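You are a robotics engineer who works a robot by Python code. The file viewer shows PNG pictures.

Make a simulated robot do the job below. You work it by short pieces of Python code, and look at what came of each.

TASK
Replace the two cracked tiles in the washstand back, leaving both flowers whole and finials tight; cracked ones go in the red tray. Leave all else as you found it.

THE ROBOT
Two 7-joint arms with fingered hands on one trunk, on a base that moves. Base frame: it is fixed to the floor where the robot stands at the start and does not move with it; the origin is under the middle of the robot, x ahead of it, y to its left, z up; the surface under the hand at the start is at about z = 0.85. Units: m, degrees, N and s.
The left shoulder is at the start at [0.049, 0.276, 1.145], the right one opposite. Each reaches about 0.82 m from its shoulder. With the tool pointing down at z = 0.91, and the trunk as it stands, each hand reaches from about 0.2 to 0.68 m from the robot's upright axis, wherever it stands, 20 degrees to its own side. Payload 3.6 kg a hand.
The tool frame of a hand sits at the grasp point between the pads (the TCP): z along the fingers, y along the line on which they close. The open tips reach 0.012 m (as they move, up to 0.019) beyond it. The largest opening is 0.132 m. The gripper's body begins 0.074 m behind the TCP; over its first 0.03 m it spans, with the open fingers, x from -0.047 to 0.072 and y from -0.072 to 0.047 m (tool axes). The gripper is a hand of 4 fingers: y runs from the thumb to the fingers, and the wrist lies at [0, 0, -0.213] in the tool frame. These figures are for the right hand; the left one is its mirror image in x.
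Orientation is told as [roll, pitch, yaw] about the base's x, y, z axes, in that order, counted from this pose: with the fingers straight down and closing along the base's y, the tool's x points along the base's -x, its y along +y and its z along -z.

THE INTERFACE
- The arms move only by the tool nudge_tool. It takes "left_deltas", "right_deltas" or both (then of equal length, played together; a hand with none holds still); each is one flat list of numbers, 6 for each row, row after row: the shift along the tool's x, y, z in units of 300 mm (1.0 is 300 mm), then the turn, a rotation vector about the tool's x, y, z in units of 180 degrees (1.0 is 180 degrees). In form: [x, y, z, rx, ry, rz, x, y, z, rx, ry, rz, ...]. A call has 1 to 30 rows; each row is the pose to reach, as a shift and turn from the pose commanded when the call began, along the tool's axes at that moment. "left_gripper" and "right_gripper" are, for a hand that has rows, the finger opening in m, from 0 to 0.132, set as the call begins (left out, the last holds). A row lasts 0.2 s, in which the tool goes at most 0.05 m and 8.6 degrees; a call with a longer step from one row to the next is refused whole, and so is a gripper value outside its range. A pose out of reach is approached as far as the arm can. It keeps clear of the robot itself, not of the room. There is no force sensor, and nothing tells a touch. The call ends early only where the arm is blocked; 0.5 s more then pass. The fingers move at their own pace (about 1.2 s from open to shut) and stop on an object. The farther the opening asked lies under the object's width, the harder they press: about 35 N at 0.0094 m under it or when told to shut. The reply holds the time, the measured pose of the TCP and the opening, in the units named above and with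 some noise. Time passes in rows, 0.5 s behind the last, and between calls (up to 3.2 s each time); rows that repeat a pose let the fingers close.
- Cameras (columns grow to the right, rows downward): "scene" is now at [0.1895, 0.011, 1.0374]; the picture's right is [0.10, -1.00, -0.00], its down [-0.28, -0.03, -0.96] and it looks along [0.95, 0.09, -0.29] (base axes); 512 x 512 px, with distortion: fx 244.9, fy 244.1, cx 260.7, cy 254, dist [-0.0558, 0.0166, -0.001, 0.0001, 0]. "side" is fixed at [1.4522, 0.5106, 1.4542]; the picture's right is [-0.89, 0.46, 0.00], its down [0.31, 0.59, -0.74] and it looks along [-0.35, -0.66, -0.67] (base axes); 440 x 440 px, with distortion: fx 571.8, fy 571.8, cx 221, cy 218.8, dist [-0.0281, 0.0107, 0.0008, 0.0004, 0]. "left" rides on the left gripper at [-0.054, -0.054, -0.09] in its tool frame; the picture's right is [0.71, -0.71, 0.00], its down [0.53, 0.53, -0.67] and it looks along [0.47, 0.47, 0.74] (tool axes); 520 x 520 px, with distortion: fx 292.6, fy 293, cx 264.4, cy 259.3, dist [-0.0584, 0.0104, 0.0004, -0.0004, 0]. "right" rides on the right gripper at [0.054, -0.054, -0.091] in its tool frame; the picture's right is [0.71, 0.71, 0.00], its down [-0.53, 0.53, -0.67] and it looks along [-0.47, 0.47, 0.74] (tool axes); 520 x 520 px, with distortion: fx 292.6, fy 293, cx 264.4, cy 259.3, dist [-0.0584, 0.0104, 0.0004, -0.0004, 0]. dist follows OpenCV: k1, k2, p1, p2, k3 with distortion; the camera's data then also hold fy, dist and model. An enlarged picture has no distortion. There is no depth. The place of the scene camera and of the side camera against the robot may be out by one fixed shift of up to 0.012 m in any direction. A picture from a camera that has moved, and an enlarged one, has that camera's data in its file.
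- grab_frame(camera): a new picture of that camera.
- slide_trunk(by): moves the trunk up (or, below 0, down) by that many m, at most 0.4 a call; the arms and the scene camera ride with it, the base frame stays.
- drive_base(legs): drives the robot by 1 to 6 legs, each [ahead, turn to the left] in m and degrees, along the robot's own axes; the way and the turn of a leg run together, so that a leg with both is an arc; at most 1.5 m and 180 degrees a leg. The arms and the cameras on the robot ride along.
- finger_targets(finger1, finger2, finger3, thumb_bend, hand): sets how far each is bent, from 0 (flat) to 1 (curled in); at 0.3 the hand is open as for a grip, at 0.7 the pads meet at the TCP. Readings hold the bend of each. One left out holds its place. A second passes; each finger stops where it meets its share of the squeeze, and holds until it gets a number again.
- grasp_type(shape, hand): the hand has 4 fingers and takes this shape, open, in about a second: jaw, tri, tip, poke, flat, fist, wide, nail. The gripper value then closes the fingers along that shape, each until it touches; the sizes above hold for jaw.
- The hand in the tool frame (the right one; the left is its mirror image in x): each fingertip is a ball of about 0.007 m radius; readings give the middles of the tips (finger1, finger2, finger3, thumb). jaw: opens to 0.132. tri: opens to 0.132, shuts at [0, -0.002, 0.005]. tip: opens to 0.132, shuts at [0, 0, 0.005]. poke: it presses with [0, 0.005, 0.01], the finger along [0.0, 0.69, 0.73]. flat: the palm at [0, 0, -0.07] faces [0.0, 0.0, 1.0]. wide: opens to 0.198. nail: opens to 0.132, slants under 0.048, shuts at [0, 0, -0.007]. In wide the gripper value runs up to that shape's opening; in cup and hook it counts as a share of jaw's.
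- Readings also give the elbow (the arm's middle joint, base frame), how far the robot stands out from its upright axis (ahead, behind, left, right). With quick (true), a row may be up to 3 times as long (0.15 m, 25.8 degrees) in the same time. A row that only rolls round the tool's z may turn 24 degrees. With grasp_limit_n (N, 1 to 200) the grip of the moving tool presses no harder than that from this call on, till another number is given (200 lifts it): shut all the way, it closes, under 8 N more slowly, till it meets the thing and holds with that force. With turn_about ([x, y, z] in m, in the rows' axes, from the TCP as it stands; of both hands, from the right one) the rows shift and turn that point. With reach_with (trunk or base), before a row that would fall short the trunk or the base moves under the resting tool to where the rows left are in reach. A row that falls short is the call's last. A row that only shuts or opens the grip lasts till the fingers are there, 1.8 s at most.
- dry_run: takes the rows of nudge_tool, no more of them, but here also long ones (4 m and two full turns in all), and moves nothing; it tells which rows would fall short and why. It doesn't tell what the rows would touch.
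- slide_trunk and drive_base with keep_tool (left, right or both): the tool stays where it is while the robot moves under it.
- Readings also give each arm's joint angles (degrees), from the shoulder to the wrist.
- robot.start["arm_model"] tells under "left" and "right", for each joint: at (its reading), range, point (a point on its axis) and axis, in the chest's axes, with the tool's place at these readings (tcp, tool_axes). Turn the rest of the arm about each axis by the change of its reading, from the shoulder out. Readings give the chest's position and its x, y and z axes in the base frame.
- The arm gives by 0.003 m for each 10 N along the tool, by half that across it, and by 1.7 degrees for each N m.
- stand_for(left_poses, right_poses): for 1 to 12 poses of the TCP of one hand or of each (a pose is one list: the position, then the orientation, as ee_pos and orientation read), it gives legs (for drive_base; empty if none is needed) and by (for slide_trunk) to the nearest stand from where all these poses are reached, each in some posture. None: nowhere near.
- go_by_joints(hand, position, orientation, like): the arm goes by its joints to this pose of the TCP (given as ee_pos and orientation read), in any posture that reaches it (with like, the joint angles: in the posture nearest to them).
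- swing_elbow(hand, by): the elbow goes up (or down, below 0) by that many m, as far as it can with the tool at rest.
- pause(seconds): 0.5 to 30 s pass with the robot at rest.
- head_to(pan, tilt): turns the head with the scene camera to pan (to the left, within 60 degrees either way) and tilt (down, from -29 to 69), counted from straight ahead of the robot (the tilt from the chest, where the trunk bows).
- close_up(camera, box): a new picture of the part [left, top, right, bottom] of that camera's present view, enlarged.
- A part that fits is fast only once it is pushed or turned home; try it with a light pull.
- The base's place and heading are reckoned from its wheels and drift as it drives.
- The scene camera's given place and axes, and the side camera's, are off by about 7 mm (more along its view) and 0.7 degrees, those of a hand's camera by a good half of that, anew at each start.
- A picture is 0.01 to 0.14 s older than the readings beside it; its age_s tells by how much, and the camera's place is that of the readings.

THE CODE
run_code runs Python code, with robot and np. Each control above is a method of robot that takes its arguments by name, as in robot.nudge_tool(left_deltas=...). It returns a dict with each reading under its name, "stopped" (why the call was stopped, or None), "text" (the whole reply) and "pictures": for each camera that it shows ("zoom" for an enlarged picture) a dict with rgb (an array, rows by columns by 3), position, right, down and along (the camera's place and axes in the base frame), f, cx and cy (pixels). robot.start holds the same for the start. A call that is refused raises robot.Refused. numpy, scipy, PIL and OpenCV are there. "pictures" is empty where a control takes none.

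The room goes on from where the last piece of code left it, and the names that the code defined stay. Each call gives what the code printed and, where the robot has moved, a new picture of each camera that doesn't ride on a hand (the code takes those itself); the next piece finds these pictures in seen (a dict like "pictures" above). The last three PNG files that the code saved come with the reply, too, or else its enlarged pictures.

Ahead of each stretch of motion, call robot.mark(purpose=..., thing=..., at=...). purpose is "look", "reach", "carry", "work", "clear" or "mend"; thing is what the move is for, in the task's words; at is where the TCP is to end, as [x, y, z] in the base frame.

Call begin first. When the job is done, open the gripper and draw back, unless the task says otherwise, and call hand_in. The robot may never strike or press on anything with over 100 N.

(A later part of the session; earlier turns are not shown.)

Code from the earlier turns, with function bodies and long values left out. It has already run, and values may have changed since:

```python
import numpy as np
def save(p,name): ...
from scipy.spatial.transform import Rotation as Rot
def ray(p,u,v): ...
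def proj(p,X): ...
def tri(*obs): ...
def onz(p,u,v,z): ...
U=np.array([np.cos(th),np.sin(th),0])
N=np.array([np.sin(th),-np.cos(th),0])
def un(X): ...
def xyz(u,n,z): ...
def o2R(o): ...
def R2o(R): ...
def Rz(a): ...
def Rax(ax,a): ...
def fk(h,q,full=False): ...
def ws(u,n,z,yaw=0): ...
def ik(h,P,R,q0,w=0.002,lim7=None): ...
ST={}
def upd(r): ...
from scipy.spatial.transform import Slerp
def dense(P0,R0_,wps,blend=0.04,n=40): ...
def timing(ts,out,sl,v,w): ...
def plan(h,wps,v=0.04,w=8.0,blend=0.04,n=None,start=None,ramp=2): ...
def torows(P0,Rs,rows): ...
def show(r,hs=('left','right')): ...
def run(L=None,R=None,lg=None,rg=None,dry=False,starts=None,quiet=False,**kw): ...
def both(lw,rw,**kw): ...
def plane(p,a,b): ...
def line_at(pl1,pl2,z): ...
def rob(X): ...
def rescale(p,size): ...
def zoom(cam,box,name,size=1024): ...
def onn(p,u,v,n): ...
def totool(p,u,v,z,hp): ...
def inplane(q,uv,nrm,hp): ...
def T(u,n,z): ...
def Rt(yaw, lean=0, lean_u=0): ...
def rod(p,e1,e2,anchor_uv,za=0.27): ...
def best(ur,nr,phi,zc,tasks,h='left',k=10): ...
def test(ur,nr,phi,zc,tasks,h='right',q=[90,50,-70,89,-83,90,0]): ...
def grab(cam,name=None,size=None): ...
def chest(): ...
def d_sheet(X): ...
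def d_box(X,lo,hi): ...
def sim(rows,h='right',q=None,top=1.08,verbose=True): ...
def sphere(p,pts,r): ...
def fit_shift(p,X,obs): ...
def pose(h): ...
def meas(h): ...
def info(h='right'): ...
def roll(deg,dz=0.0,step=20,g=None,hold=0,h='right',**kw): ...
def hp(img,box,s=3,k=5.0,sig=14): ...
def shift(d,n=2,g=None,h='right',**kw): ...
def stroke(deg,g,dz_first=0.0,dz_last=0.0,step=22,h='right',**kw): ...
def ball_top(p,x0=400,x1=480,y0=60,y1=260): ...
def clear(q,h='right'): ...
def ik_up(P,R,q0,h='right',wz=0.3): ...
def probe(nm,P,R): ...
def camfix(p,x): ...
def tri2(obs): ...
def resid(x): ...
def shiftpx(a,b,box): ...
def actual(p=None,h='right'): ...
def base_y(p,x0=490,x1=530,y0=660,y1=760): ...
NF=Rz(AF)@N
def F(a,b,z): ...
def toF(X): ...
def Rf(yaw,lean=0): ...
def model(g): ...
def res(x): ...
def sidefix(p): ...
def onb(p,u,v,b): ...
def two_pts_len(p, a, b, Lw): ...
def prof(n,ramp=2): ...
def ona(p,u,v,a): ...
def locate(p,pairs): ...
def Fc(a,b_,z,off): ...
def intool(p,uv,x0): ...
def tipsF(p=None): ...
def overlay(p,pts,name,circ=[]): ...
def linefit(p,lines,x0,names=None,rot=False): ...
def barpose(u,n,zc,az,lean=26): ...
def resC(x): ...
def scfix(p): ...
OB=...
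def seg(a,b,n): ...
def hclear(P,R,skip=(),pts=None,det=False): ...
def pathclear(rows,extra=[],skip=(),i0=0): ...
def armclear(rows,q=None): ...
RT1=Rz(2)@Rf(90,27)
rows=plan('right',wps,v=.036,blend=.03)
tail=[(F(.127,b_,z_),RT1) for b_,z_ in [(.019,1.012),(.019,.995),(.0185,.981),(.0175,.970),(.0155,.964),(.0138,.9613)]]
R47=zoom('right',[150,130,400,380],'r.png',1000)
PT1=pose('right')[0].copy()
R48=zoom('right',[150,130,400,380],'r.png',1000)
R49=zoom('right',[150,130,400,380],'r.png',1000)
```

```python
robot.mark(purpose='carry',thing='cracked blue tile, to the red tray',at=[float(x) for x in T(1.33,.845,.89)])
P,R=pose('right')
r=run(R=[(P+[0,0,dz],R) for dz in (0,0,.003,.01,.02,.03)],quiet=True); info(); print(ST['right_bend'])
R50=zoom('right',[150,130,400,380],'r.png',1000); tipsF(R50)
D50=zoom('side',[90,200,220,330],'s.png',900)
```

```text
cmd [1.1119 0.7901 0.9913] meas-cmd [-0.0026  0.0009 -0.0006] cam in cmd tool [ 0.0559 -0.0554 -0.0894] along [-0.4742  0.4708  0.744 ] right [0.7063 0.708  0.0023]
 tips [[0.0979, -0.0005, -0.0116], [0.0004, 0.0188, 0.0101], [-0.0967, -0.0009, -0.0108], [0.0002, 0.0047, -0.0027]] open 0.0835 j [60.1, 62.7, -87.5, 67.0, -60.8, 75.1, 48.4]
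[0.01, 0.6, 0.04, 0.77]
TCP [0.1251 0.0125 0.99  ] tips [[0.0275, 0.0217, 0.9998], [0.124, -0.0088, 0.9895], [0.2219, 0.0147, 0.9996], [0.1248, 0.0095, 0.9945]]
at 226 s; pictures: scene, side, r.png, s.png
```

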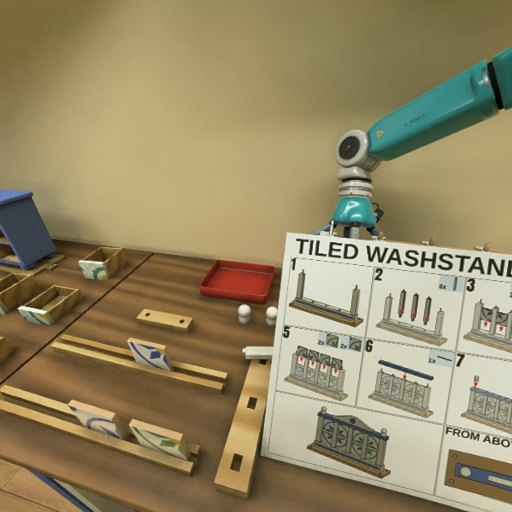

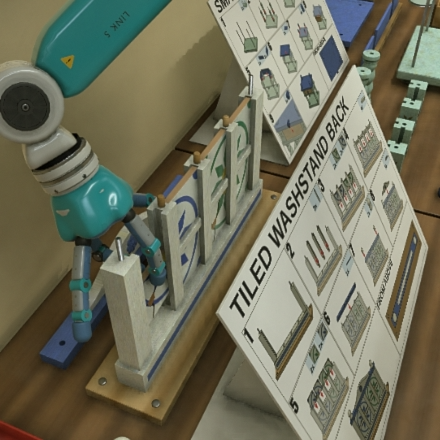

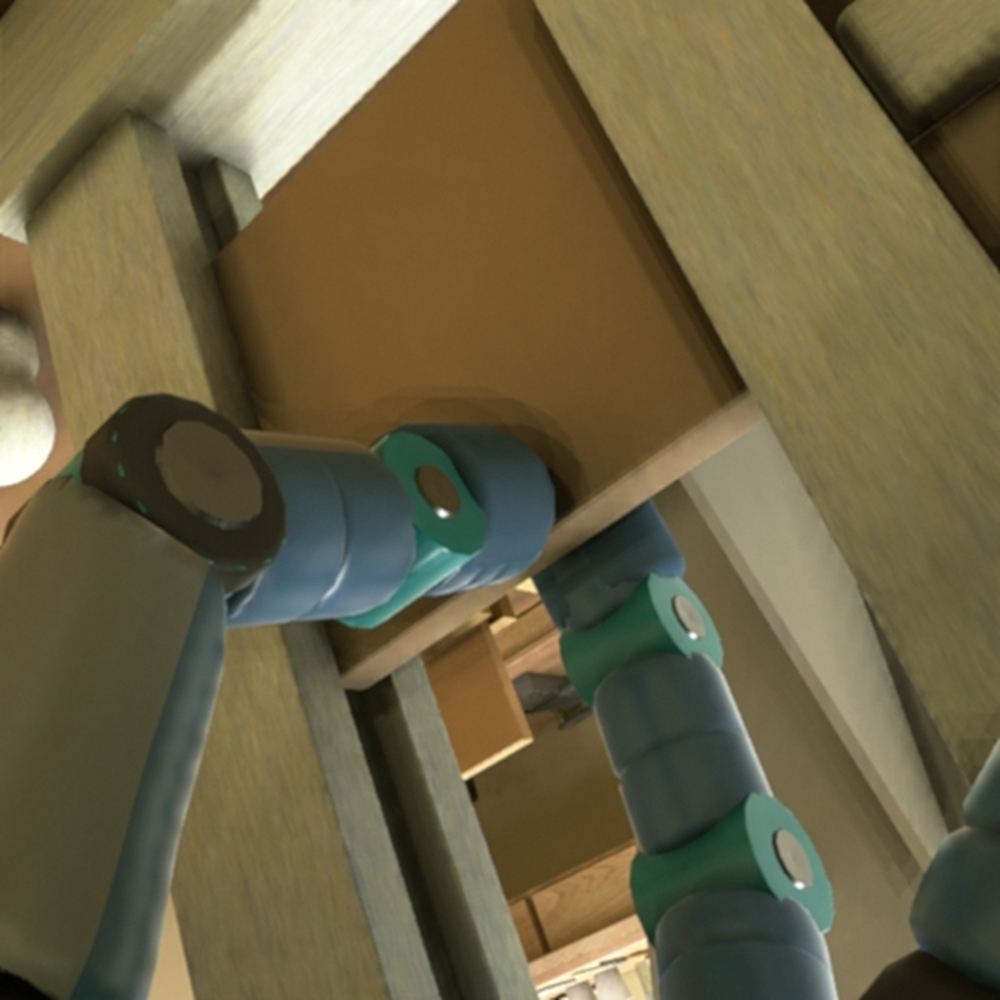

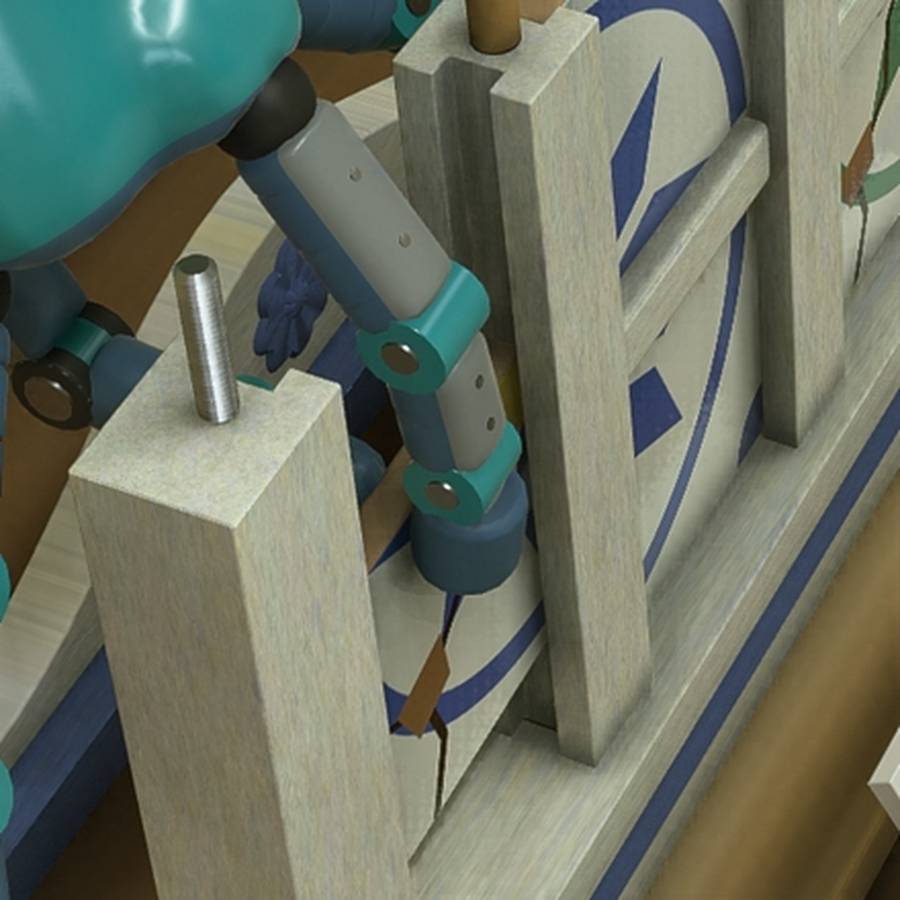

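```python
HP=[(x,.01) for x in seg((0,-.035,-.075),(0,-.032,-.033),4)+seg((0,-.032,-.033),(0,-.011,-.0155),3)]+[(x,.009) for x in seg((0,.035,-.075),(0,.038,-.033),4)+seg((0,.038,-.033),(0,.032,-.007),3)]
HP+=[(x,.009) for s_ in(1,-1) for x in seg((s_*.035,0,-.075),(s_*.098,0,-.011),8)]+[(np.array([.054,-.054,-.091]),.016),(np.array([.064,-.064,-.107]),.02),(np.array([0,0,-.112]),.047),(np.array([0,0,-.16]),.045),(np.array([0,0,-.213]),.05)]+[(np.array([0,.03,-.085]),.016)]
HTIP=[(np.array([0,.0047,-.003]),.008),(np.array([0,.019,.01]),.008),(np.array([0,.031,.009]),.008)]
OB['bar']=([1.21,.625,.877],[1.28,.655,.892])
def tilepts(rel=27,top=(.0128,-.0012)):
    d=np.array([0,-np.sin(np.radians(rel)),np.cos(np.radians(rel))]); t0=np.array([0,*top])
    return [t0+d*s_+[x_,0,0] for s_ in(0,.068) for x_ in(-.034,.034)]
print('tile top in tool',RT1.T@(F(.125,0,.9713)-F(.1255,.0132,.9613)))
P0,R0_=pose('right'); c0,Rc=chest(); out=[]
for lean in(-35,-40):
 for az in(30,45,60,75,90):
  R=Rz(az)@Rt(90,lean); tp=[R@x for x in tilepts()]; d=Rz(az)@N
  for cu in(1.325,1.34,1.36,1.38,1.395):
    cn=.868; far=T(cu,cn,0)+d*.034; P=far-(tp[2]+tp[3])/2; P[2]=.852+.004-tp[2][2]
    cs=[un(T(cu,cn,0)+d*s_+R[:,0]*x_) for s_ in(-.034,.034) for x_ in(-.034,.034)]
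    m=min(min(c[0]-1.277,1.436-c[0],c[1]-.81,.926-c[1]) for c in cs)
    q,e,ea=ik('right',Rc.T@(P-c0),Rc.T@R,[62,25,-90,50,-75,50,40],lim7=500)
    if e<.002 and m>0: out.append((lean,az,cu,round(m,3),un(P).round(3).tolist(),np.round(hclear(P,R)[0],3),hclear(P,R)[1],float(clear(q)[0]),np.round(q).tolist()))
for o in out: print(o)
```

```text
tile top in tool [ 0.      0.0163 -0.0029]
(-35, 30, 1.325, np.float64(0.002), [1.318, 0.855, 0.894], np.float64(0.012), 'trayF', 0.033, [64.0, 33.0, -105.0, 57.0, -137.0, 35.0, 93.0])
(-35, 30, 1.34, np.float64(0.012), [1.333, 0.855, 0.894], np.float64(0.012), 'trayF', 0.03, [65.0, 30.0, -107.0, 52.0, -133.0, 33.0, 91.0])
(-35, 30, 1.36, np.float64(0.012), [1.353, 0.855, 0.894], np.float64(0.012), 'trayF', 0.023, [66.0, 25.0, -110.0, 45.0, -126.0, 31.0, 87.0])
(-35, 30, 1.38, np.float64(0.01), [1.373, 0.855, 0.894], np.float64(0.012), 'trayF', 0.013, [66.0, 19.0, -112.0, 35.0, -117.0, 29.0, 79.0])
(-35, 45, 1.34, np.float64(0.01), [1.329, 0.857, 0.894], np.float64(0.018), 'trayF', 0.043, [59.0, 35.0, -95.0, 54.0, -133.0, 27.0, 66.0])
(-35, 45, 1.36, np.float64(0.01), [1.349, 0.857, 0.894], np.float64(0.018), 'trayF', 0.038, [61.0, 31.0, -99.0, 48.0, -127.0, 25.0, 64.0])
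(-35, 45, 1.38, np.float64(0.008), [1.369, 0.857, 0.894], np.float64(0.018), 'trayF', 0.03, [63.0, 26.0, -103.0, 40.0, -116.0, 22.0, 58.0])
(-35, 60, 1.325, np.float64(0.002), [1.312, 0.861, 0.894], np.float64(-0.011), 'frame', 0.057, [55.0, 40.0, -90.0, 55.0, -114.0, 19.0, 29.0])
(-35, 60, 1.34, np.float64(0.012), [1.327, 0.861, 0.894], np.float64(0.004), 'frame', 0.055, [57.0, 37.0, -93.0, 51.0, -108.0, 18.0, 27.0])
(-35, 60, 1.36, np.float64(0.012), [1.347, 0.861, 0.894], np.float64(0.007), 'wall', 0.049, [59.0, 33.0, -95.0, 44.0, -99.0, 17.0, 20.0])
(-35, 60, 1.38, np.float64(0.01), [1.367, 0.861, 0.894], np.float64(0.007), 'wall', 0.038, [59.0, 28.0, -94.0, 36.0, -89.0, 18.0, 9.0])
(-35, 75, 1.325, np.float64(0.006), [1.311, 0.864, 0.894], np.float64(-0.008), 'wall', 0.057, [52.0, 39.0, -81.0, 45.0, -73.0, 23.0, -31.0])
(-35, 75, 1.34, np.float64(0.016), [1.326, 0.864, 0.894], np.float64(-0.008), 'wall', 0.051, [53.0, 35.0, -80.0, 41.0, -72.0, 24.0, -33.0])
(-35, 75, 1.36, np.float64(0.016), [1.346, 0.864, 0.894], np.float64(-0.008), 'wall', 0.041, [54.0, 30.0, -78.0, 32.0, -69.0, 26.0, -39.0])
(-35, 75, 1.38, np.float64(0.014), [1.366, 0.864, 0.894], np.float64(-0.008), 'wall', 0.021, [57.0, 19.0, -74.0, 11.0, -58.0, 32.0, -55.0])
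(-35, 90, 1.325, np.float64(0.014), [1.31, 0.868, 0.894], np.float64(-0.009), 'wall', 0.038, [52.0, 30.0, -69.0, 23.0, -56.0, 40.0, -72.0])
(-40, 30, 1.325, np.float64(0.002), [1.316, 0.852, 0.89], np.float64(0.005), 'trayF', 0.021, [62.0, 33.0, -106.0, 59.0, -151.0, 37.0, 105.0])
(-40, 30, 1.34, np.float64(0.012), [1.331, 0.852, 0.89], np.float64(0.005), 'trayF', 0.017, [63.0, 30.0, -107.0, 55.0, -147.0, 35.0, 103.0])
(-40, 30, 1.36, np.float64(0.012), [1.351, 0.852, 0.89], np.float64(0.005), 'trayF', 0.011, [65.0, 25.0, -110.0, 48.0, -142.0, 33.0, 101.0])
(-40, 30, 1.38, np.float64(0.01), [1.371, 0.852, 0.89], np.float64(0.005), 'trayF', 0.002, [65.0, 20.0, -113.0, 40.0, -134.0, 30.0, 96.0])
(-40, 45, 1.34, np.float64(0.01), [1.327, 0.855, 0.89], np.float64(0.012), 'trayF', 0.029, [54.0, 36.0, -88.0, 57.0, -151.0, 28.0, 76.0])
(-40, 45, 1.36, np.float64(0.01), [1.347, 0.855, 0.89], np.float64(0.012), 'trayF', 0.025, [56.0, 32.0, -92.0, 51.0, -147.0, 26.0, 75.0])
(-40, 45, 1.38, np.float64(0.008), [1.367, 0.855, 0.89], np.float64(0.012), 'trayF', 0.019, [59.0, 27.0, -96.0, 44.0, -140.0, 23.0, 74.0])
(-40, 60, 1.325, np.float64(0.002), [1.309, 0.859, 0.89], np.float64(-0.027), 'frame', 0.038, [47.0, 40.0, -77.0, 57.0, -129.0, 18.0, 33.0])
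(-40, 60, 1.34, np.float64(0.012), [1.324, 0.859, 0.89], np.float64(-0.012), 'frame', 0.037, [50.0, 38.0, -80.0, 53.0, -126.0, 17.0, 33.0])
(-40, 60, 1.36, np.float64(0.012), [1.344, 0.859, 0.89], np.float64(0.008), 'frame', 0.035, [53.0, 34.0, -85.0, 48.0, -120.0, 15.0, 31.0])
(-40, 60, 1.38, np.float64(0.01), [1.364, 0.859, 0.89], np.float64(0.009), 'wall', 0.032, [57.0, 30.0, -93.0, 40.0, -107.0, 12.0, 24.0])
(-40, 75, 1.325, np.float64(0.006), [1.308, 0.863, 0.89], np.float64(-0.013), 'frame', 0.044, [48.0, 39.0, -76.0, 47.0, -70.0, 19.0, -39.0])
(-40, 75, 1.34, np.float64(0.016), [1.323, 0.863, 0.89], np.float64(-0.008), 'frame', 0.039, [49.0, 36.0, -75.0, 42.0, -69.0, 20.0, -41.0])
(-40, 75, 1.36, np.float64(0.016), [1.343, 0.863, 0.89], np.float64(-0.007), 'wall', 0.031, [50.0, 31.0, -73.0, 35.0, -66.0, 22.0, -45.0])
(-40, 75, 1.38, np.float64(0.014), [1.363, 0.863, 0.89], np.float64(-0.007), 'wall', 0.019, [53.0, 24.0, -70.0, 23.0, -61.0, 25.0, -54.0])
(-40, 90, 1.325, np.float64(0.014), [1.307, 0.868, 0.89], np.float64(-0.009), 'wall', 0.028, [50.0, 29.0, -64.0, 21.0, -51.0, 40.0, -82.0])
at 226 s; pictures: none, as the robot has not moved
```

```python
def tilepts(rel=27,top=(.0140,-.002)):
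    d=np.array([0,-np.sin(np.radians(rel)),np.cos(np.radians(rel))]); t0=np.array([0,*top])
    return [t0+d*s_+[x_,0,0] for s_ in(0,.068) for x_ in(-.034,.034)]
def traypose(cu,cn=.868,az=45,lean=-36,rel=27,floor=.852):
    R=Rz(az)@Rt(90,lean); tp=[R@x for x in tilepts(rel)]; d=Rz(az)@N
    far=T(cu,cn,0)+d*.034; P=far-(tp[2]+tp[3])/2; P[2]=floor+.004-tp[2][2]; return P,R
PTR,RTR=traypose(1.375)
P0,R0_=pose('right')
Rm=Slerp([0,1],Rot.from_matrix([R0_,RTR]))
wps=[(F(.127,.0118,1.175),R0_),(T(1.27,.80,1.165),Rm(.5).as_matrix()),(PTR+[0,0,.12],RTR),(PTR+[0,0,.02],RTR)]
rows=plan('right',wps,v=.032,w=7.5,blend=.03)
tl=[(x,.004) for x in tilepts()]
print(len(rows),armclear(rows),pathclear(rows,extra=tl,i0=6)); print([un(p_).round(3).tolist() for p_,_ in rows]); sim(rows,top=1.056)
```

```text
22 ((0.041, 21), np.float64(0.0), array([  61.,   31.,  -92.,   49., -129.,   29.,   61.])) {'frame': (0.022, 6), 'wall': (0.026, 6), 'trayB': (0.008, 21), 'trayL': (0.011, 21)}
[[1.112, 0.79, 1.002], [1.112, 0.79, 1.022], [1.112, 0.79, 1.054], [1.112, 0.79, 1.085], [1.112, 0.79, 1.116], [1.112, 0.79, 1.147], [1.124, 0.791, 1.17], [1.151, 0.793, 1.173], [1.182, 0.795, 1.171], [1.213, 0.796, 1.169], [1.243, 0.798, 1.167], [1.27, 0.803, 1.157], [1.289, 0.811, 1.135], [1.305, 0.821, 1.11], [1.32, 0.831, 1.085], [1.336, 0.84, 1.06], [1.352, 0.85, 1.035], [1.363, 0.857, 1.007], [1.365, 0.858, 0.976], [1.365, 0.858, 0.945], [1.365, 0.858, 0.924], [1.365, 0.858, 0.913]]
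end q [  61.   31.  -92.   49. -129.   29.   61.] elbow [1.0556 0.6823 1.2512] {'reach': (-0.0, 21), 'ang': (-0.0, 21), 'jmargin': (25.131, 6), 'fore-sheet': (0.038, 21), 'fore-wall': (0.025, 0), 'cam-wall': (0.036, 0)}
at 226 s; pictures: none, as the robot has not moved
```

```python
robot.mark(purpose='carry',thing='cracked blue tile, to the red tray',at=[float(x) for x in PTR])
r=run(R=rows); info(); print(ST['right_bend'])
R51=zoom('right',[110,70,400,360],'r.png',1000)
H51=zoom('scene',[180,225,290,335],'h.png',1000)
```

```text
t 231.1 stopped None
right unz [1.3651 0.8602 0.9147] ori [-36.1   0.1  84.8] open 0.0835 fingers bend [0.01, 0.63, 0.04, 0.78] q [61.5, 31.5, -93.7, 50.2, -130.1, 28.3, 63.1]
 cmd [1.365  0.858  0.9135] meas-cmd [0.     0.0022 0.0012] cam in cmd tool [ 0.0541 -0.0538 -0.0909] along [-0.4704  0.4691  0.7476] right [0.7067 0.7074 0.0007]
 tips [[0.0979, -0.0005, -0.0116], [0.0004, 0.0145, 0.0073], [-0.0967, -0.0009, -0.0108], [-0.0004, 0.0059, -0.004]] open 0.0835 j [61.5, 31.5, -93.7, 50.2, -130.1, 28.3, 63.1]
[0.01, 0.63, 0.04, 0.78]
at 231 s; pictures: scene, side, r.png, h.png
```

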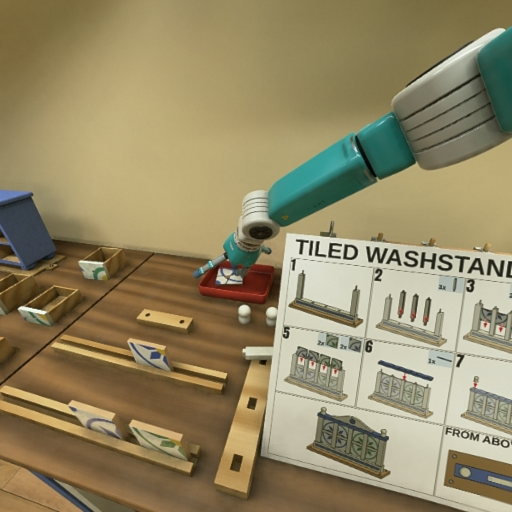

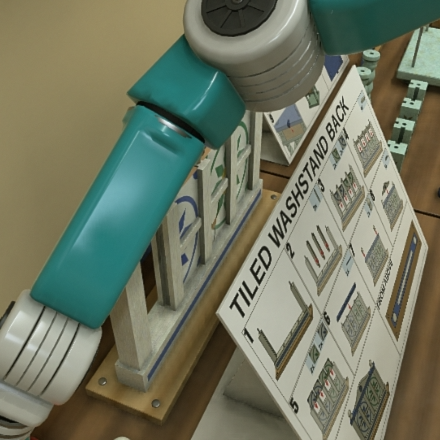

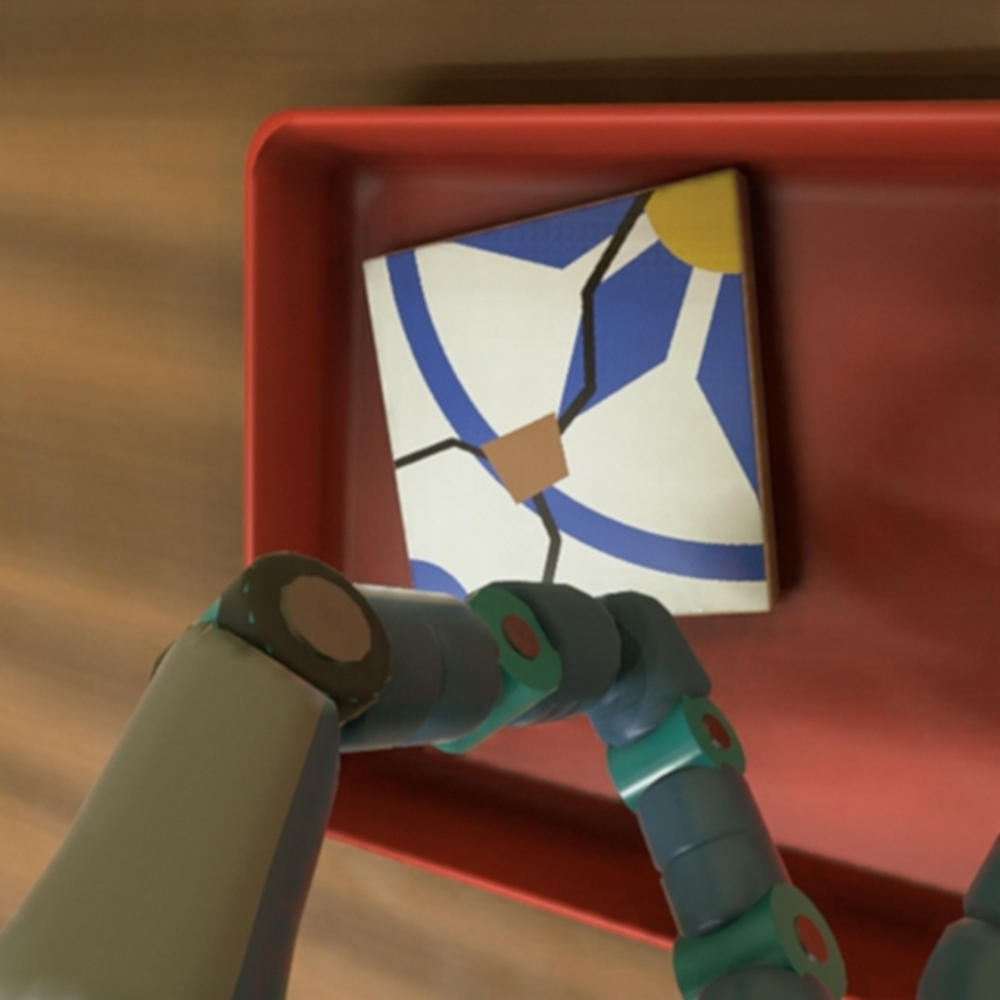

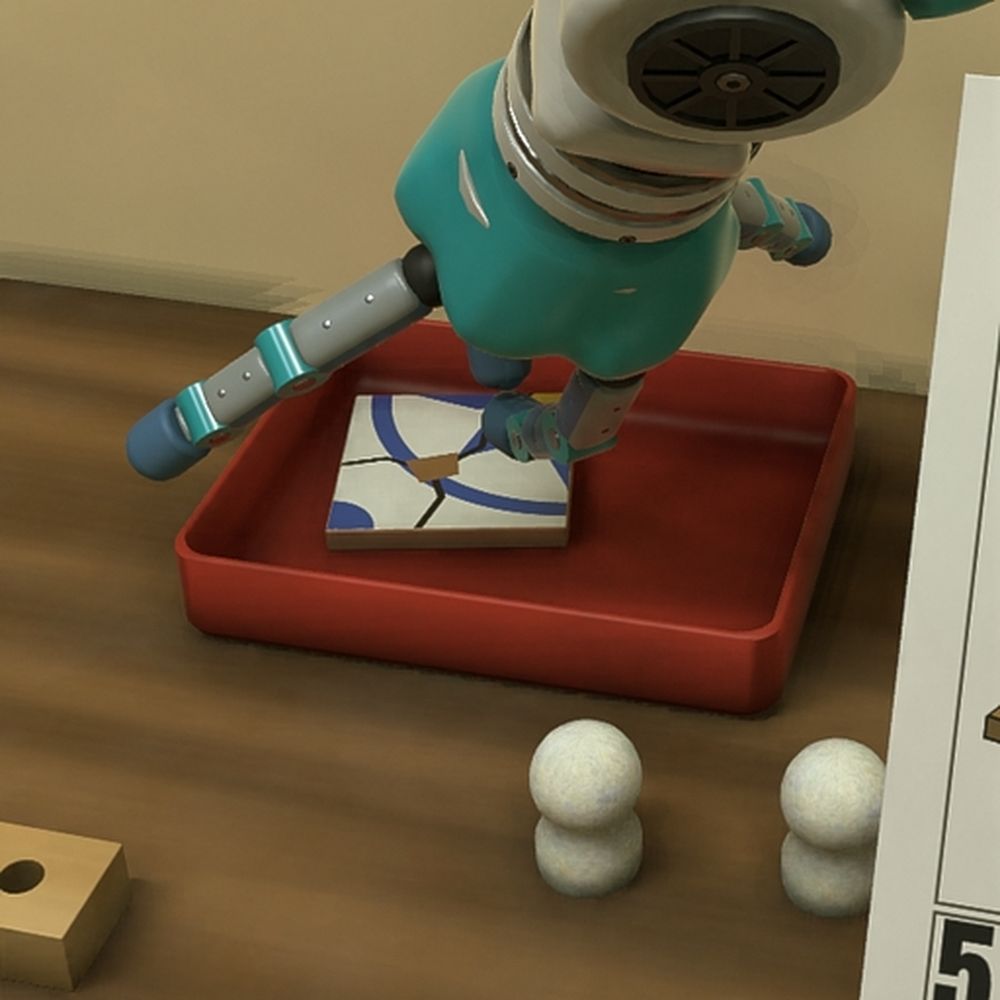

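```python
Hc=scfix(H51)
for nm,uv,z in [('tray rim FR',(772,640),.872),('tray rim FL',(174,548),.872),('tray rim BR',(856,372),.872),('finL',(586,775),.884),('finR',(836,795),.884),('tile FL',(327,530),.859),('tile FR',(566,528),.859),('tile BL',(355,395),.859)]:
    print(nm,un(onz(Hc,*uv,z)))
for uv in [(364,263),(735,168),(768,610)]: print('tile',un(onz(R51,*uv,.859)))
OB['crack']=([1.35,.84,.84],[1.43,.925,.86])
P0,R0_=pose('right')
def sparepose(u,n,lean,side=0,az=0,depth=.008,top=.92):
    R=Rz(az)@Rt(90,lean,side)
    # thumb tip centre sits `depth` under the top and 0.009 behind the tile's mid-plane
    return T(u,n+.009,top-depth)-R@np.array([0,.0059,-.0037]),R
for lean in (12,16,20):
  for side in (0,-5,5):
    P,R=sparepose(1.428,.587,lean,side)
    rows=plan('right',[(P0+[0,0,.05],R0_),(P+[0,0,.08],R),(P,R)],v=.04)
    w,e,q=armclear(rows); q2,e2=ik_up(P,R,q)
    print(lean,side,un(P).round(3),'wrist',un(P-R[:,2]*.213).round(3),w,e,q,'up',round(e2,4),clear(q2)[0],hclear(P,R,skip=('blue',),det=True))
```

```text
tray rim FR [1.2746 0.8048 0.872 ]
tray rim FL [1.4441 0.8063 0.872 ]
tray rim BR [1.2753 0.9354 0.872 ]
finL [1.3043 0.7341 0.884 ]
finR [1.246  0.7406 0.884 ]
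tile FL [1.4135 0.839  0.859 ]
tile FR [1.3462 0.8552 0.859 ]
tile BL [1.4312 0.9067 0.859 ]
tile [1.4289 0.9032 0.859 ]
tile [1.3626 0.92   0.859 ]
tile [1.3465 0.8536 0.859 ]
12 0 [1.428 0.601 0.907] wrist [1.428 0.645 1.115] (0.05, 0) 0.0011 [ 68.  -4. -84.  11. -80.  67.  68.] up 0.0012 0.078 {'brack': 0.027}
12 -5 [1.428 0.601 0.907] wrist [1.446 0.645 1.115] (0.05, 0) 0.0085 [ 69.  -5. -87.  11. -79.  70.  70.] up 0.0085 0.083 {'brack': 0.027}
12 5 [1.428 0.601 0.907] wrist [1.41  0.645 1.115] (0.043, 12) 0.0 [ 65.   7. -81.  34. -88.  62.  78.] up 0.0001 0.083 {'brack': 0.027}
16 0 [1.428 0.601 0.907] wrist [1.428 0.659 1.112] (0.05, 0) 0.0046 [ 68.  -3. -87.  11. -73.  68.  65.] up 0.0046 0.069 {'brack': 0.028}
16 -5 [1.428 0.601 0.907] wrist [1.445 0.659 1.111] (0.05, 0) 0.0117 [ 68.  -4. -87.  11. -75.  70.  68.] up 0.0117 0.076 {'brack': 0.028}
16 5 [1.428 0.601 0.907] wrist [1.411 0.659 1.111] (0.044, 12) 0.0 [ 65.   4. -78.  25. -84.  64.  70.] up 0.0002 0.071 {'brack': 0.028}
20 0 [1.428 0.6   0.907] wrist [1.428 0.673 1.107] (0.05, 0) 0.0083 [ 67.  -2. -86.  11. -70.  69.  62.] up 0.0083 0.062 {'brack': 0.03}
20 -5 [1.428 0.6   0.907] wrist [1.445 0.673 1.106] (0.05, 0) 0.015 [ 68.  -3. -87.  11. -71.  71.  65.] up 0.015 0.068 {'brack': 0.03}
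20 5 [1.428 0.6   0.907] wrist [1.411 0.673 1.106] (0.049, 12) 0.0019 [ 66.  -2. -84.  11. -69.  66.  59.] up 0.0019 0.055 {'brack': 0.03}
at 231 s; pictures: none, as the robot has not moved
```

```python
PS1,RS1=sparepose(1.428,.586,14,3.0,depth=.008)
P0,R0_=pose('right')
Rm=Slerp([0,1],Rot.from_matrix([R0_,RS1]))
wps=[(P0+[0,0,.045]-.01*N,Rm(.08).as_matrix()),(PS1+[0,0,.085]+.012*N,RS1),(PS1+[0,0,.02]+.006*N,RS1),(PS1,RS1)]
rows=plan('right',wps,v=.036,w=7.8,blend=.03)
print(len(rows),armclear(rows),pathclear(rows,skip=('blue',))); print([un(p_).round(3).tolist() for p_,_ in rows]); sim(rows,top=1.056)
r=run(R=rows,dry=True)
```

```text
14 ((0.049, 0), np.float64(0.0), array([ 65.,   2., -79.,  23., -85.,  66.,  71.])) {'wall': (0.03, 0), 'brack': (0.028, 13)}
[[1.365, 0.856, 0.924], [1.365, 0.849, 0.946], [1.37, 0.828, 0.961], [1.378, 0.8, 0.965], [1.385, 0.772, 0.969], [1.393, 0.743, 0.973], [1.401, 0.715, 0.977], [1.408, 0.686, 0.981], [1.416, 0.658, 0.985], [1.423, 0.63, 0.988], [1.428, 0.611, 0.973], [1.428, 0.607, 0.94], [1.428, 0.603, 0.918], [1.428, 0.6, 0.907]]
end q [ 65.   2. -79.  23. -85.  66.  71.] elbow [1.1707 0.5707 1.2413] {'reach': (-0.0, 13), 'ang': (-0.0, 13), 'jmargin': (20.743, 13)}
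14 rows: ['every row is in reach', 'right fingertips at the last pose, as now bent (base frame): [[1.408, 0.386, 0.914], [1.472, 0.464, 0.904], [1.558, 0.51, 0.924], [1.479, 0.455, 0.913]]']
at 231 s; pictures: scene, side
```

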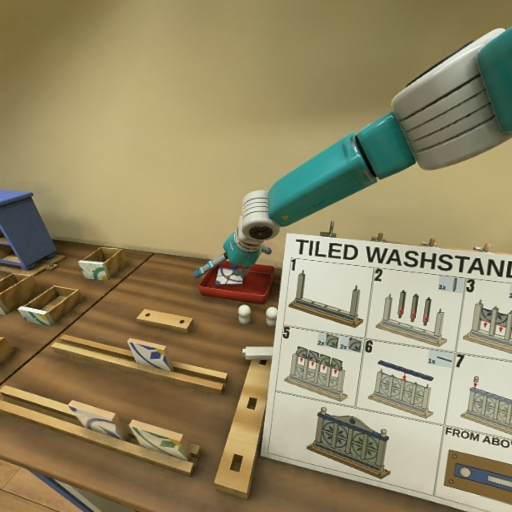

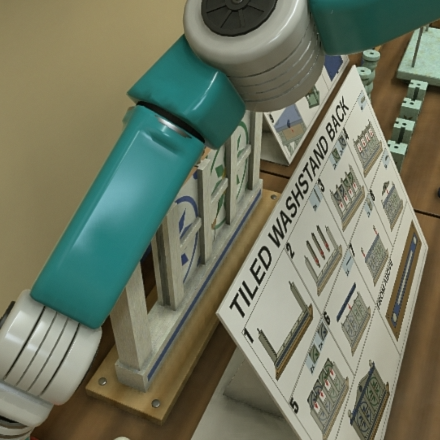

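```python
robot.mark(purpose='reach',thing='blue spare tile in the rack',at=[float(x) for x in PS1])
r=upd(robot.finger_targets(hand='right',finger2=0.5))
wps=[(P0+[0,0,.045]-.01*N,Rm(.08).as_matrix()),(PS1+[0,0,.085]+.012*N,RS1),(PS1+[0,0,.018]+.005*N,RS1)]
r=run(R=plan('right',wps,v=.036,w=7.8,blend=.03)); info()
R52=zoom('right',[130,90,400,360],'r.png',1000)
H52=zoom('scene',[100,290,200,390],'h.png',1000)
Pa,Ra=actual(R52); print(un(Pa),[un(Pa+Ra@np.array(t)).round(4).tolist() for t in ST['right_fingertips']])
```

```text
t 235.3 stopped None
right unz [1.4281 0.6092 0.9248] ori [14.  -3.2 39.5] open 0.0835 fingers bend [0.01, 0.5, 0.04, 0.78] q [66.0, 7.3, -78.1, 32.3, -86.8, 66.5, 76.2]
 cmd [1.4283 0.6048 0.925 ] meas-cmd [-0.0001  0.0044 -0.0002] cam in cmd tool [ 0.0543 -0.0586 -0.0914] along [-0.4788  0.4691  0.742 ] right [0.7036 0.7107 0.0047]
 tips [[0.0979, -0.0005, -0.0116], [0.0003, 0.0389, 0.0053], [-0.0967, -0.0009, -0.0108], [-0.0004, 0.0059, -0.004]] open 0.0835 j [66.0, 7.3, -78.1, 32.3, -86.8, 66.5, 76.2]
[1.4285 0.6096 0.9253] [[1.3301, 0.6126, 0.9307], [1.4281, 0.5705, 0.9294], [1.5245, 0.6133, 0.9412], [1.4286, 0.6048, 0.9306]]
at 235 s; pictures: scene, side, r.png, h.png
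```

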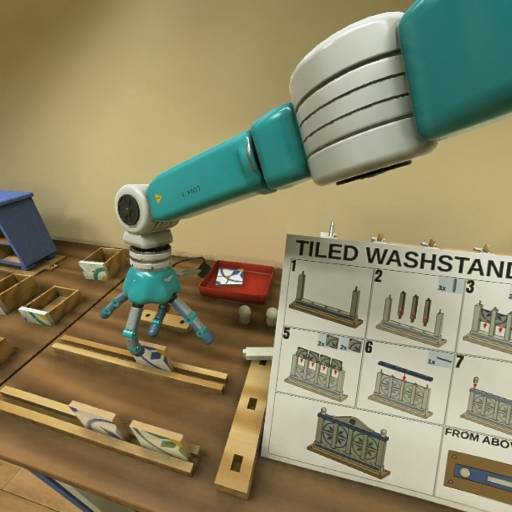

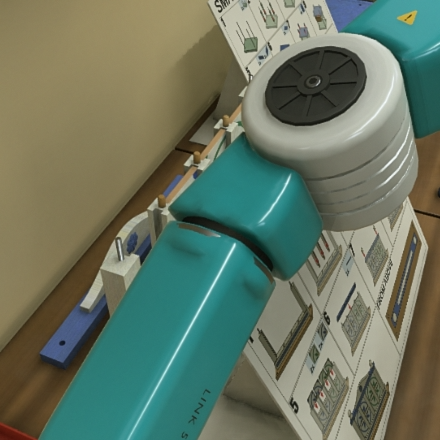

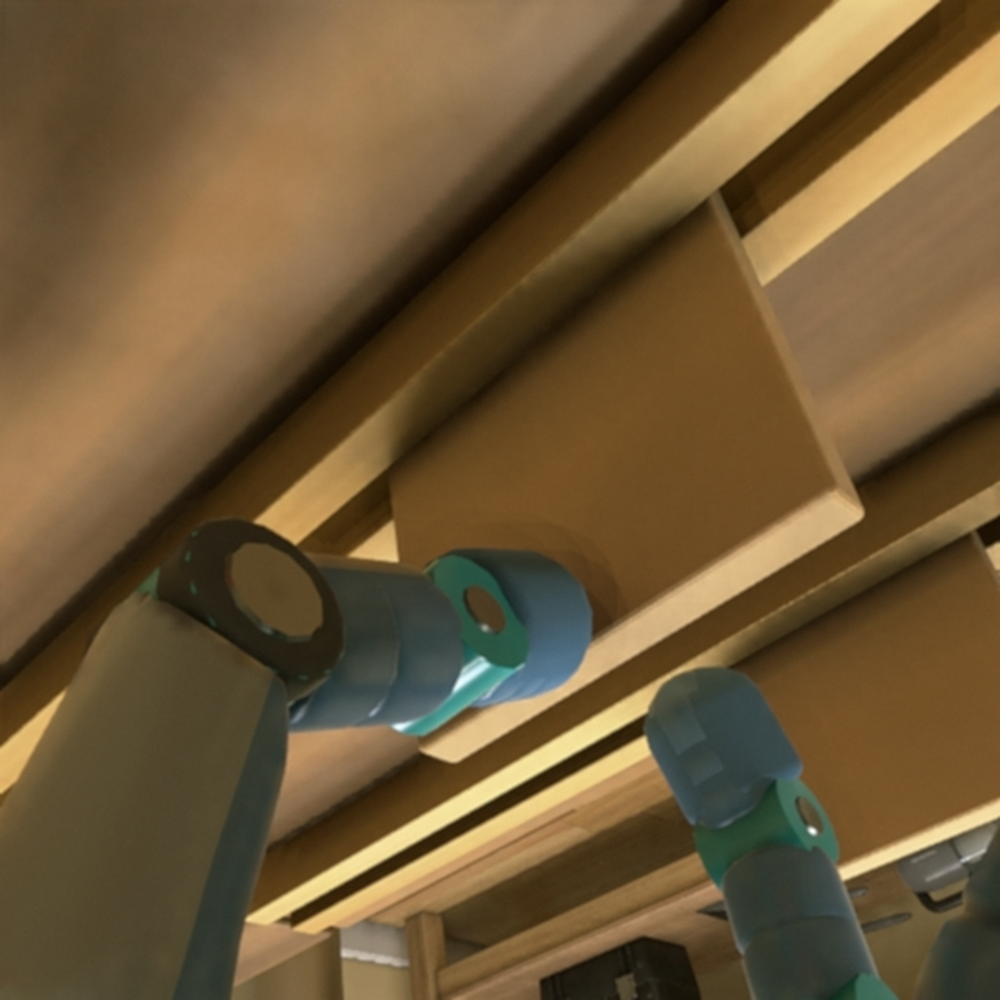

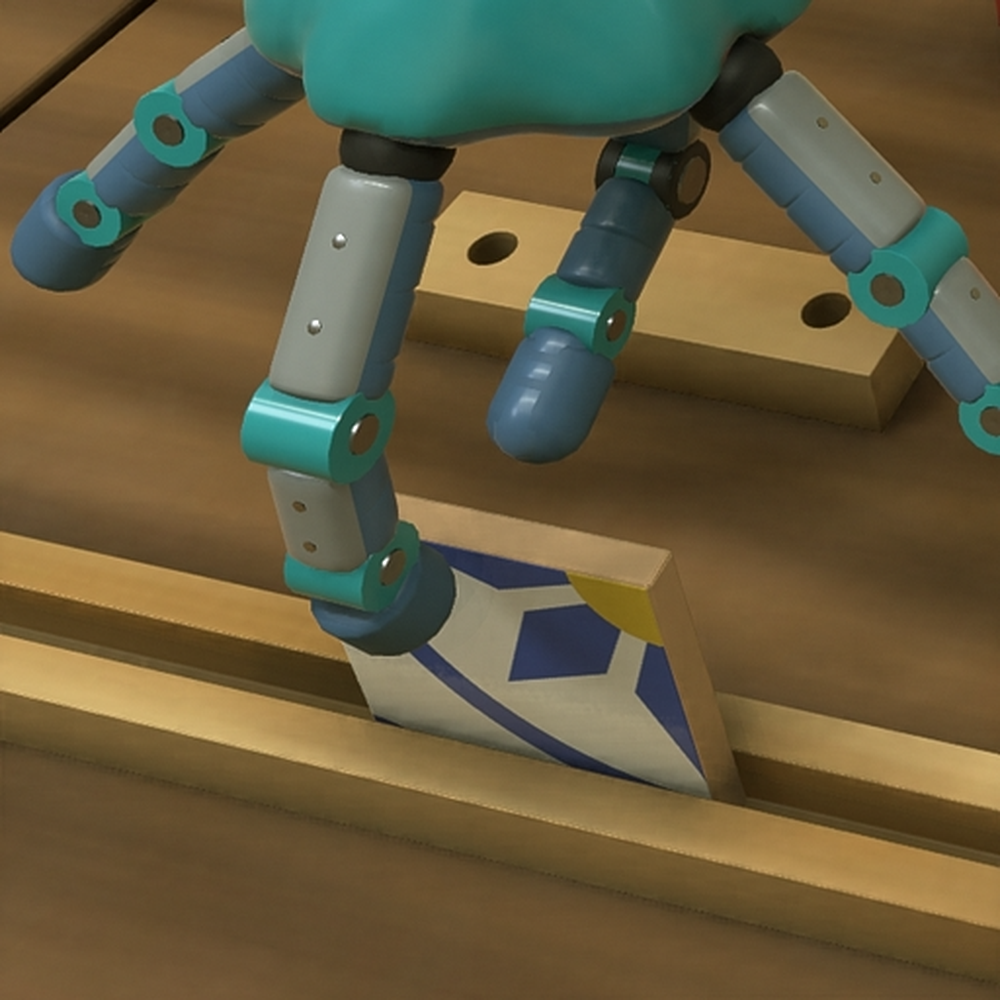

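```python
Hc=scfix(H52)
def tri_un(nm,a_,b_,Hc=None,Rr=None):
    X,e=tri((Hc,*a_),(Rr,*b_)); print(nm,un(X).round(4),e,'tool',(Ra.T@(X-Pa)).round(4)); return X
tri_un('tile top back right',(669,551),(838,486),Hc,R52); tri_un('tile top front right',(647,590),(864,513),Hc,R52)
tri_un('thumb DIP disc',(617,324),(484,609),Hc,R52); tri_un('f2 DIP disc',(392,566),(808,815),Hc,R52); tri_un('thumb PIP disc',(691,180),(277,591),Hc,R52)
tri_un('thumb tip',(538,415),(540,622),Hc,R52); tri_un('f2 tip',(380,605),(705,720),Hc,R52)
for z_ in(.918,.92,.922):
    c=[onz(R52,*uv,z_) for uv in[(838,486),(864,513),(456,763),(418,749)]]; print(z_,[un(x).round(4).tolist() for x in c],np.linalg.norm(c[1]-c[2]).round(4),np.linalg.norm(c[0]-c[3]).round(4))
```

```text
tile top back right [1.3944 0.5896 0.9209] [0.0007, 0.0007] tool [0.0344 0.0188 0.0071]
tile top front right [1.3945 0.5823 0.9202] [0.0011, 0.0011] tool [0.0343 0.0257 0.0095]
thumb DIP disc [1.4209 0.6214 0.9358] [0.0008, 0.0008] tool [ 0.007  -0.0089 -0.0135]
f2 DIP disc [1.4214 0.563  0.9425] [0.0006, 0.0006] tool [ 0.0063  0.0494 -0.006 ]
thumb PIP disc [1.419  0.6471 0.9472] [0.0007, 0.0007] tool [ 0.0082 -0.0311 -0.0308]
thumb tip [1.4271 0.6053 0.9276] [0.0002, 0.0002] tool [ 0.0013  0.0047 -0.0014]
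f2 tip [1.4305 0.5665 0.9255] [0.0001, 0.0001] tool [-0.0019  0.0419  0.0102]
0.918 [[1.396, 0.5855, 0.918], [1.3964, 0.5784, 0.918], [1.4676, 0.578, 0.918], [1.4676, 0.5859, 0.918]] 0.0712 0.0716
0.92 [[1.3954, 0.588, 0.92], [1.3957, 0.5811, 0.92], [1.4651, 0.5807, 0.92], [1.4651, 0.5884, 0.92]] 0.0694 0.0698
0.922 [[1.3947, 0.5905, 0.922], [1.395, 0.5838, 0.922], [1.4626, 0.5834, 0.922], [1.4626, 0.5909, 0.922]] 0.0676 0.0679
at 235 s; pictures: none, as the robot has not moved
```

```python
P,R=pose('right')
r=run(R=[(P+.0003*U-.001*N+[0,0,-.005],R),(P+.0006*U-.004*N+[0,0,-.012],R),(P+.001*U-.007*N+[0,0,-.016],R),(P+.001*U-.0085*N+[0,0,-.0168],R)],quiet=True,grasp_limit_n=24)
R53=zoom('right',[130,90,400,360],'r0.png',1000); Pa,Ra=actual(R53); print(un(Pa))
r=upd(robot.finger_targets(hand='right',finger2=0.7))
print(ST['right_bend'],np.round(ST['right_fingertips'],4).tolist())
r=upd(robot.pause(seconds=1.2)); info(); print(ST['right_bend'])
R54=zoom('right',[130,90,400,360],'r.png',1000)
H54=zoom('scene',[100,290,200,390],'h.png',1000)
```

```text
[1.4293 0.5988 0.9089]
[0.01, 0.6, 0.04, 0.77] [[0.0979, -0.0005, -0.0116], [-0.0003, 0.0188, 0.0102], [-0.0967, -0.0009, -0.0108], [0.0006, 0.0051, -0.0033]]
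 cmd [1.4293 0.5963 0.9082] meas-cmd [-0.0011  0.004   0.0001] cam in cmd tool [ 0.0546 -0.0585 -0.0906] along [-0.4798  0.4705  0.7407] right [0.7041 0.7101 0.0049]
 tips [[0.0979, -0.0005, -0.0116], [-0.0003, 0.0188, 0.0102], [-0.0967, -0.0009, -0.0108], [0.0006, 0.0051, -0.0033]] open 0.0834 j [65.1, 3.6, -78.1, 26.6, -86.7, 65.3, 73.5]
[0.01, 0.6, 0.04, 0.76]
at 240 s; pictures: scene, side, r0.png, r.png, h.png
```

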